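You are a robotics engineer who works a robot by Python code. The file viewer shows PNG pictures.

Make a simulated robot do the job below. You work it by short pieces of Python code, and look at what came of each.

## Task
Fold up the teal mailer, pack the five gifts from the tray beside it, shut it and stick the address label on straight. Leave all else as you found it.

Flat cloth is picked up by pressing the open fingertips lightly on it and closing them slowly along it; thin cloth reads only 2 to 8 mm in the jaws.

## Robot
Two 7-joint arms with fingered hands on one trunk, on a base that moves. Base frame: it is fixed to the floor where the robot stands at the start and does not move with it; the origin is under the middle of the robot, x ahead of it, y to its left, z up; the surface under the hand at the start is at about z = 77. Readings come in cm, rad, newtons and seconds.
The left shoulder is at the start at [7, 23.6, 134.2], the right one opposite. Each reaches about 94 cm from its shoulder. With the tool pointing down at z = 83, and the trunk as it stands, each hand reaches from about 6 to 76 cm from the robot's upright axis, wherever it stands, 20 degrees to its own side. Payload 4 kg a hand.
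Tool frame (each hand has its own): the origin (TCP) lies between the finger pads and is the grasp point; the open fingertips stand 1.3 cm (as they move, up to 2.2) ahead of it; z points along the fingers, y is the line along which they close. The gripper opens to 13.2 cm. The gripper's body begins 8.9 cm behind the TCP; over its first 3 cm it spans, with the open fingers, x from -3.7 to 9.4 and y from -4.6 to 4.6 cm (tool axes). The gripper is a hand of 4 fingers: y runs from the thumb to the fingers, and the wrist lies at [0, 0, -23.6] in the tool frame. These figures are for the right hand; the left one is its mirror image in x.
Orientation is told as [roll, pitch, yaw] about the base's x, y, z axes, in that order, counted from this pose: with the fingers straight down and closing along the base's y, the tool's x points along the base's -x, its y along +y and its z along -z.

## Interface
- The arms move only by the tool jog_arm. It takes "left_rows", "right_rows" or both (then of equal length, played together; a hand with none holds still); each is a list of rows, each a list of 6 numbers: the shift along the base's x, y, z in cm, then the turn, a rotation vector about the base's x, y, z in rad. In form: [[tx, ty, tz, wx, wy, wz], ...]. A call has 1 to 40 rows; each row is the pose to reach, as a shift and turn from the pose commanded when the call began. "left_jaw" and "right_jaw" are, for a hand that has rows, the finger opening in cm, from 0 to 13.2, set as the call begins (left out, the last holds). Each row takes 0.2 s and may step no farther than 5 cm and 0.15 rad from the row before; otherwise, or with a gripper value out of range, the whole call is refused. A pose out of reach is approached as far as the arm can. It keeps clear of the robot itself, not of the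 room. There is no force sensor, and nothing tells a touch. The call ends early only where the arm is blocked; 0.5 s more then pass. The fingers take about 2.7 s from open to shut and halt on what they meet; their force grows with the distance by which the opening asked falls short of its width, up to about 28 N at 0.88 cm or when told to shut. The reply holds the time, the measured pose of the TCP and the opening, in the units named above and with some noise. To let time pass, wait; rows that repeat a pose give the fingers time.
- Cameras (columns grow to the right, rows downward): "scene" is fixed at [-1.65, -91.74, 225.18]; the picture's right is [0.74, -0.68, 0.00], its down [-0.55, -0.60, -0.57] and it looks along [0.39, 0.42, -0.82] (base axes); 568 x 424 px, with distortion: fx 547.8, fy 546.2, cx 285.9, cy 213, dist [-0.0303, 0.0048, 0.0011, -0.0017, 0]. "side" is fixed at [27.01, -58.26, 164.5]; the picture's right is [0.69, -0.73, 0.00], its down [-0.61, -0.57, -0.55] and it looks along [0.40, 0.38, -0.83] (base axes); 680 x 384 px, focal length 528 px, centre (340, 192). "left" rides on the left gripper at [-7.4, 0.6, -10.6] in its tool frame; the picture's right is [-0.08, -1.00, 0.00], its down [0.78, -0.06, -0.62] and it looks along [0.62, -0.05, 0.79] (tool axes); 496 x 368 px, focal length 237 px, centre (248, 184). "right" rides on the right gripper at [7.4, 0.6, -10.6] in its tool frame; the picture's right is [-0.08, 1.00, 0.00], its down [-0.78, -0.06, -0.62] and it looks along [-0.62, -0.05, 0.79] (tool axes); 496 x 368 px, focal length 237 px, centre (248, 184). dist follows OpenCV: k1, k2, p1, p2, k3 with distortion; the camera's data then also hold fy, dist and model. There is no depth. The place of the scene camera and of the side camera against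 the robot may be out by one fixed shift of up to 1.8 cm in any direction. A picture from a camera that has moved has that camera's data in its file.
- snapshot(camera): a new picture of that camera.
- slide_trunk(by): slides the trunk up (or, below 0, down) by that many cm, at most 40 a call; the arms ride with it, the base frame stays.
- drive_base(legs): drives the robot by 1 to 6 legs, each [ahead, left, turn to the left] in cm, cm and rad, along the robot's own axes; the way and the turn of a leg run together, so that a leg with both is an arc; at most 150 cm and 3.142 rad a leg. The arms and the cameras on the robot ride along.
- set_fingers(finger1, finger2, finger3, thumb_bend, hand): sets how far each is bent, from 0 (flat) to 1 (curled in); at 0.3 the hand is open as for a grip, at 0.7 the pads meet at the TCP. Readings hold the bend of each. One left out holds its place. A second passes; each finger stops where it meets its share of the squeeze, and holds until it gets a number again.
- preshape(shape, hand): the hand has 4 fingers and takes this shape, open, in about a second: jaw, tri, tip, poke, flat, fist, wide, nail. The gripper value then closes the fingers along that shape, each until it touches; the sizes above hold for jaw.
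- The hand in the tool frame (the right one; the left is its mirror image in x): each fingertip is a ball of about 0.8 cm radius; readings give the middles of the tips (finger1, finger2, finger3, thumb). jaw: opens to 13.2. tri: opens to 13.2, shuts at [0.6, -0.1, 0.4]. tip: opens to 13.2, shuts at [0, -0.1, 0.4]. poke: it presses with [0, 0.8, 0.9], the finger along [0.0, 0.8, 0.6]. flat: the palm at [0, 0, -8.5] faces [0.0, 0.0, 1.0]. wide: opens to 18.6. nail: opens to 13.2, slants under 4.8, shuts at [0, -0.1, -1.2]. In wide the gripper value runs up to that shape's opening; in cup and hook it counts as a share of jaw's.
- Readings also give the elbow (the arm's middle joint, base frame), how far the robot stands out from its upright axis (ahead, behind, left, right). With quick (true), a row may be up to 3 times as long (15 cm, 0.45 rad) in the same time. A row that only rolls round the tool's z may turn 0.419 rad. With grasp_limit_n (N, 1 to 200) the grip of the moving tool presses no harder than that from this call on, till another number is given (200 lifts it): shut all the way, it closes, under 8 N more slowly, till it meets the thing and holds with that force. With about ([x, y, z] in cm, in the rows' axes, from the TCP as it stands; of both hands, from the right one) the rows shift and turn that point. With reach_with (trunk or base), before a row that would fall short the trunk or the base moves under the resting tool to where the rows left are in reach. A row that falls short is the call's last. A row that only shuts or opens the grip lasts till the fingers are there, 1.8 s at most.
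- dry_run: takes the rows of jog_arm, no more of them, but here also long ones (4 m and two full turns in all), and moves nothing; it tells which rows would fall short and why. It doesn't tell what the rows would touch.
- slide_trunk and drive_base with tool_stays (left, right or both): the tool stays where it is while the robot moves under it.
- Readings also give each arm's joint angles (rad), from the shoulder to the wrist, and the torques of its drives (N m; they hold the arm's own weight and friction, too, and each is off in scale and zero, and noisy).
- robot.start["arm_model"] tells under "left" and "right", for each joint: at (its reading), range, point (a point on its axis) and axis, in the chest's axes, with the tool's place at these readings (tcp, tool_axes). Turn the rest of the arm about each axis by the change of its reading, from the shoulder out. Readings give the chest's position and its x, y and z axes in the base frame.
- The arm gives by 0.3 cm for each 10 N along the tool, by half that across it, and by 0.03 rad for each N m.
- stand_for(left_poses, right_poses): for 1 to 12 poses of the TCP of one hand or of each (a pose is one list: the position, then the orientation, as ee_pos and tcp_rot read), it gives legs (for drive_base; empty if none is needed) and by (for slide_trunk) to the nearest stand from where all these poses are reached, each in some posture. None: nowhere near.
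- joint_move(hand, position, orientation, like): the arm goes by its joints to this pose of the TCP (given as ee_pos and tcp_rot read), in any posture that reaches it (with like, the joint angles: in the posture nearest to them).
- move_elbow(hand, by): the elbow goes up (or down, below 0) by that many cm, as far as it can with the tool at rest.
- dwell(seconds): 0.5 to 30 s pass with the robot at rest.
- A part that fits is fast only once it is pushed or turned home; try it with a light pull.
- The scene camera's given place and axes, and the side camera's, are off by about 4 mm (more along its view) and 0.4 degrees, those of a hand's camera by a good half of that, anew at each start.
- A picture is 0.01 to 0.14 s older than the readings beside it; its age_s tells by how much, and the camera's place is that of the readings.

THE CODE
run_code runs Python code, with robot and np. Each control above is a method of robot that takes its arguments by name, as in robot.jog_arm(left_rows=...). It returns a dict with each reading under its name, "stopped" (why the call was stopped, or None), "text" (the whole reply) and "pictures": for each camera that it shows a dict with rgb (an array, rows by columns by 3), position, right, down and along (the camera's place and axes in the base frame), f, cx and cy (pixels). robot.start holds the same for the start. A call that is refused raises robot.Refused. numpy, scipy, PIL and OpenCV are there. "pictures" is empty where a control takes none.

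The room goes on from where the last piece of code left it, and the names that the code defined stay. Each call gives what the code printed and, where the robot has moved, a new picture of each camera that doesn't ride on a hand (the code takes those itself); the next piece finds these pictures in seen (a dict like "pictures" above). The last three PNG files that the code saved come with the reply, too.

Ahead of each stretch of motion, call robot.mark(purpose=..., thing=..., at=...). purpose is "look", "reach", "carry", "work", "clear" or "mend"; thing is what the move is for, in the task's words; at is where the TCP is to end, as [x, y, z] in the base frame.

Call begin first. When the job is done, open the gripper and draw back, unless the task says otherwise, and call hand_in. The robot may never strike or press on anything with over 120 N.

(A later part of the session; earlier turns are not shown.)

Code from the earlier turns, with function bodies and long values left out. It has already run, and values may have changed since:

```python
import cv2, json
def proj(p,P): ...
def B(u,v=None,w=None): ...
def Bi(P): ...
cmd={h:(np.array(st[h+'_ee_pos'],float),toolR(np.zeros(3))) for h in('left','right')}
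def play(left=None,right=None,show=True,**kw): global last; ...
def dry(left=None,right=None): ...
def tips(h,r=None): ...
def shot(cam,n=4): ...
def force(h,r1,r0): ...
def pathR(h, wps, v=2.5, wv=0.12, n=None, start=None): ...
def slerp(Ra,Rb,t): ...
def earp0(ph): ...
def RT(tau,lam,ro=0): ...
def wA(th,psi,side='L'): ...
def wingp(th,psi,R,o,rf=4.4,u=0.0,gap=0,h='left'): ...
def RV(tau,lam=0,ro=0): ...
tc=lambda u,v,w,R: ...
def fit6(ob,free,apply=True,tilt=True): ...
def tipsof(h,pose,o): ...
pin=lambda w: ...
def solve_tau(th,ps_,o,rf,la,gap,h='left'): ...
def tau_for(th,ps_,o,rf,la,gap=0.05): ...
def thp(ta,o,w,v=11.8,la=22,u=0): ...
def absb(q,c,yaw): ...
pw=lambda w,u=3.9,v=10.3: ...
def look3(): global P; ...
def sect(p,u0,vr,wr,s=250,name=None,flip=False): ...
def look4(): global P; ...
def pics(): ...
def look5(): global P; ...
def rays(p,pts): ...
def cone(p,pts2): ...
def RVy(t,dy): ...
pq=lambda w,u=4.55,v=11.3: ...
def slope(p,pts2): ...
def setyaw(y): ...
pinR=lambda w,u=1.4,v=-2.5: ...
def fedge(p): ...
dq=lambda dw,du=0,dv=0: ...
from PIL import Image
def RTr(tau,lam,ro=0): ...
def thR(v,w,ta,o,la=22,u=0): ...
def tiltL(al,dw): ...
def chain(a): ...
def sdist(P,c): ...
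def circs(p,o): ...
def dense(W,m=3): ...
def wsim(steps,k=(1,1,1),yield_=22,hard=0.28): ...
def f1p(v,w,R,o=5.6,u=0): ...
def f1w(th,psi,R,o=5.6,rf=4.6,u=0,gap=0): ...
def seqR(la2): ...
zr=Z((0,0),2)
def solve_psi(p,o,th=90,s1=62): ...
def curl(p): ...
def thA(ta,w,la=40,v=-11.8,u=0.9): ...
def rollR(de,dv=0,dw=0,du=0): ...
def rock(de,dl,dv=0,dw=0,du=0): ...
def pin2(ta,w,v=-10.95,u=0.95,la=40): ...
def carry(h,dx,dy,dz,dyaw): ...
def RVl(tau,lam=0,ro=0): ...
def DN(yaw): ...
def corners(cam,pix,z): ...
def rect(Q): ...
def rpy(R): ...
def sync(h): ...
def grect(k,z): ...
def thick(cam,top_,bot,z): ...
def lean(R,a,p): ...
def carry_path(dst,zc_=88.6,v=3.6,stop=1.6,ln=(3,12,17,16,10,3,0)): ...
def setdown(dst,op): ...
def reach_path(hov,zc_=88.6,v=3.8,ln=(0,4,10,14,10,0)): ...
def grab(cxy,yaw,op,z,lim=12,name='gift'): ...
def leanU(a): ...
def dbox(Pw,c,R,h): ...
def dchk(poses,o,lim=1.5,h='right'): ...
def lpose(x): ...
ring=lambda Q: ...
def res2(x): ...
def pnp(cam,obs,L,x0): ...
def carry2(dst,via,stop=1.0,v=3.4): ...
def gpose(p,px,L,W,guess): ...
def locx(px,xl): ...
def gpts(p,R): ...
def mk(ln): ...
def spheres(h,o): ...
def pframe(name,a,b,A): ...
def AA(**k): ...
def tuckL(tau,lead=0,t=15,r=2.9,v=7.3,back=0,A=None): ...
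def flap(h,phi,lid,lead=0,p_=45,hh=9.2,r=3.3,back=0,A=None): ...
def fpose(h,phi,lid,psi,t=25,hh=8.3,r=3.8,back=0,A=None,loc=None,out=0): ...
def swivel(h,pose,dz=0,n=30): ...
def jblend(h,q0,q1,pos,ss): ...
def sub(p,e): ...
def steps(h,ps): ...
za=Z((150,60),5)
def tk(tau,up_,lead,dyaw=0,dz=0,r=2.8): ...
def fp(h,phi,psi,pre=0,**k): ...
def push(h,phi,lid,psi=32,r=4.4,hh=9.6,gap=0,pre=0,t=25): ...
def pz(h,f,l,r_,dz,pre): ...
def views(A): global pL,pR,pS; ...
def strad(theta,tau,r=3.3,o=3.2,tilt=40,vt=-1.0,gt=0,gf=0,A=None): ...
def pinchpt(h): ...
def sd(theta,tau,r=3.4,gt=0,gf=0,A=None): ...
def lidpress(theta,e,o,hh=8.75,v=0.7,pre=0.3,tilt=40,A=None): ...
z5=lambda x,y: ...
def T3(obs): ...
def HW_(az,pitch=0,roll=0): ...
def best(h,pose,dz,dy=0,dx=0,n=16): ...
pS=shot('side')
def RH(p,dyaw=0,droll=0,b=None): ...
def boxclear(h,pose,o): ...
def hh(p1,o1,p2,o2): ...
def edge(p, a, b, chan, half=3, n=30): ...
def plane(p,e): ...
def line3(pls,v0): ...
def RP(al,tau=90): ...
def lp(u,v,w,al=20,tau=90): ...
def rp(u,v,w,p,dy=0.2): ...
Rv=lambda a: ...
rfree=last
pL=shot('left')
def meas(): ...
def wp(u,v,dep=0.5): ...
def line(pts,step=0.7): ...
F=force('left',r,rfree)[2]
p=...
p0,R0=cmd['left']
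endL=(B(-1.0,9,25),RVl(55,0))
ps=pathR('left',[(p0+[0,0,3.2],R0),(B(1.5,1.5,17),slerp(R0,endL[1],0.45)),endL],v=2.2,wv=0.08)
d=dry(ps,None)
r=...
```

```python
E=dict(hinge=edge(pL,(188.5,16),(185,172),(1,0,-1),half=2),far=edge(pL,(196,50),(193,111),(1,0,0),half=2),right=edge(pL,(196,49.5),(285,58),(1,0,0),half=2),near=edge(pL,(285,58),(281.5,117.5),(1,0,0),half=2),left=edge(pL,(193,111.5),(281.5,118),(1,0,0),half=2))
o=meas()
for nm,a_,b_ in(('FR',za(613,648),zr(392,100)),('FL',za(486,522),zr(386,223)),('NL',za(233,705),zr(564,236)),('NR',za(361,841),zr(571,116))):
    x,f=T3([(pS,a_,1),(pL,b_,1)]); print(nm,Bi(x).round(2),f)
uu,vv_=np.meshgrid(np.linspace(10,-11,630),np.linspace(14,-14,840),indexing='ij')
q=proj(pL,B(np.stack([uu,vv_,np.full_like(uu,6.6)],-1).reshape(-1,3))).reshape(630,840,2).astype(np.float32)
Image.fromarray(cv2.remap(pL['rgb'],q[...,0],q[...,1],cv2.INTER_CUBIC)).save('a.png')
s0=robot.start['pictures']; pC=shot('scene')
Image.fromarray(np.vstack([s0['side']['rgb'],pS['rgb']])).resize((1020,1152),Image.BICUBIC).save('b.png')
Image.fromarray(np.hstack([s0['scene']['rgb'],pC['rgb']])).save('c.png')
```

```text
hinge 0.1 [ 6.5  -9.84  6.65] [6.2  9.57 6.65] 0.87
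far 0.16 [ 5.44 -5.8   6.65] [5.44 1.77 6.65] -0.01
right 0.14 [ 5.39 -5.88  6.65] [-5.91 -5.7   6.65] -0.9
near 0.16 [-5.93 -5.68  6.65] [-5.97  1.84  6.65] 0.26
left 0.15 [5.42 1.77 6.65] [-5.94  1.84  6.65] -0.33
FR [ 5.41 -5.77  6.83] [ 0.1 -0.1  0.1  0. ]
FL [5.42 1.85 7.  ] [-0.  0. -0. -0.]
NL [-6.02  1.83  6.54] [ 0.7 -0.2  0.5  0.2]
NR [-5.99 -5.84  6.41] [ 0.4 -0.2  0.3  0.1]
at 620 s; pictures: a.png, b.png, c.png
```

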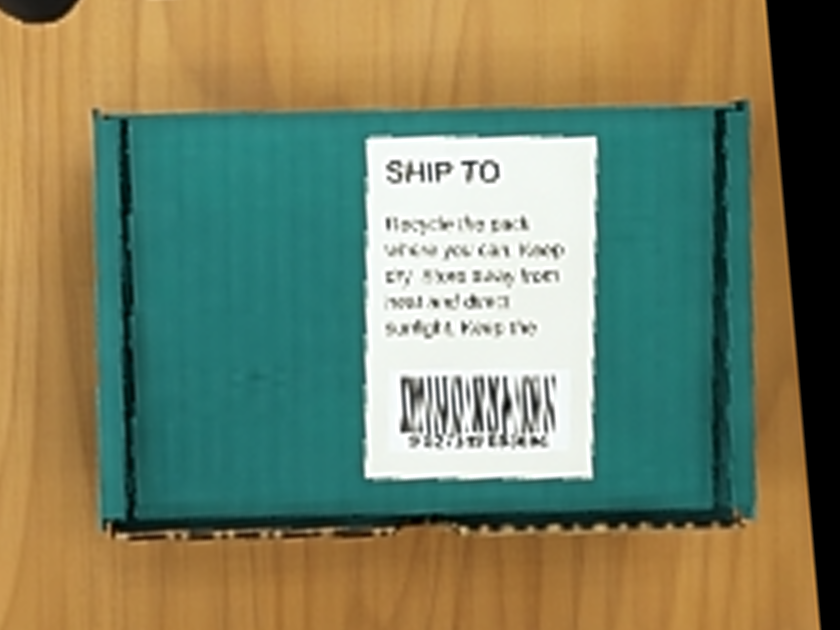

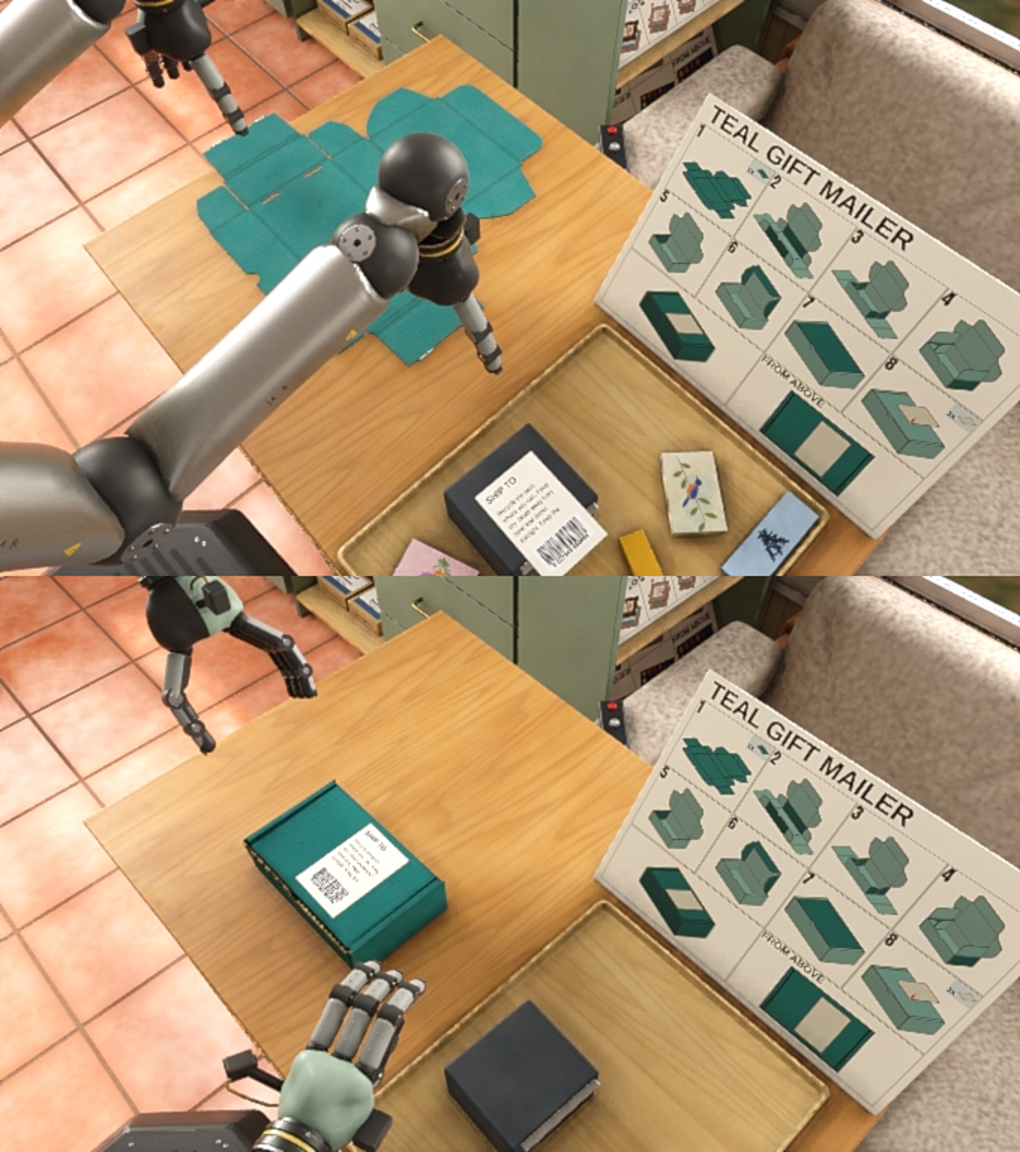

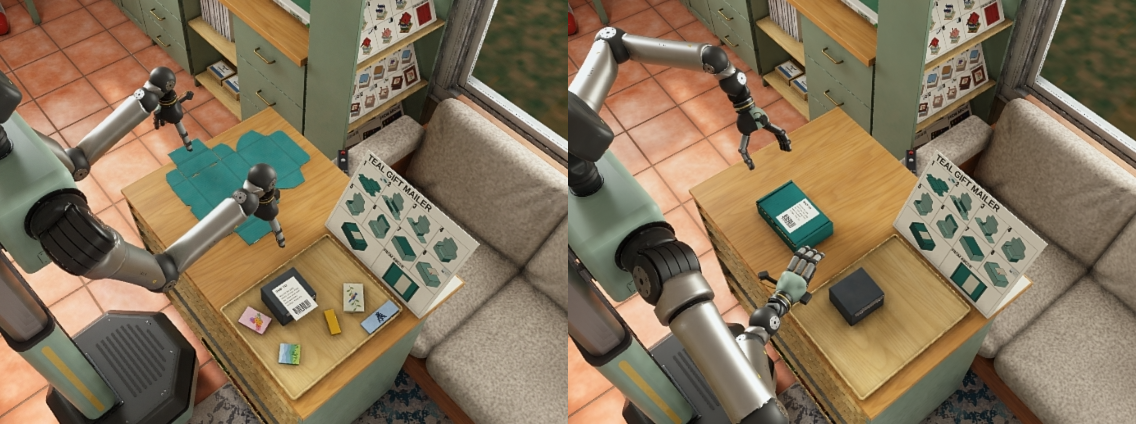

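Request:
hand_in()

```text
Handed in.
```

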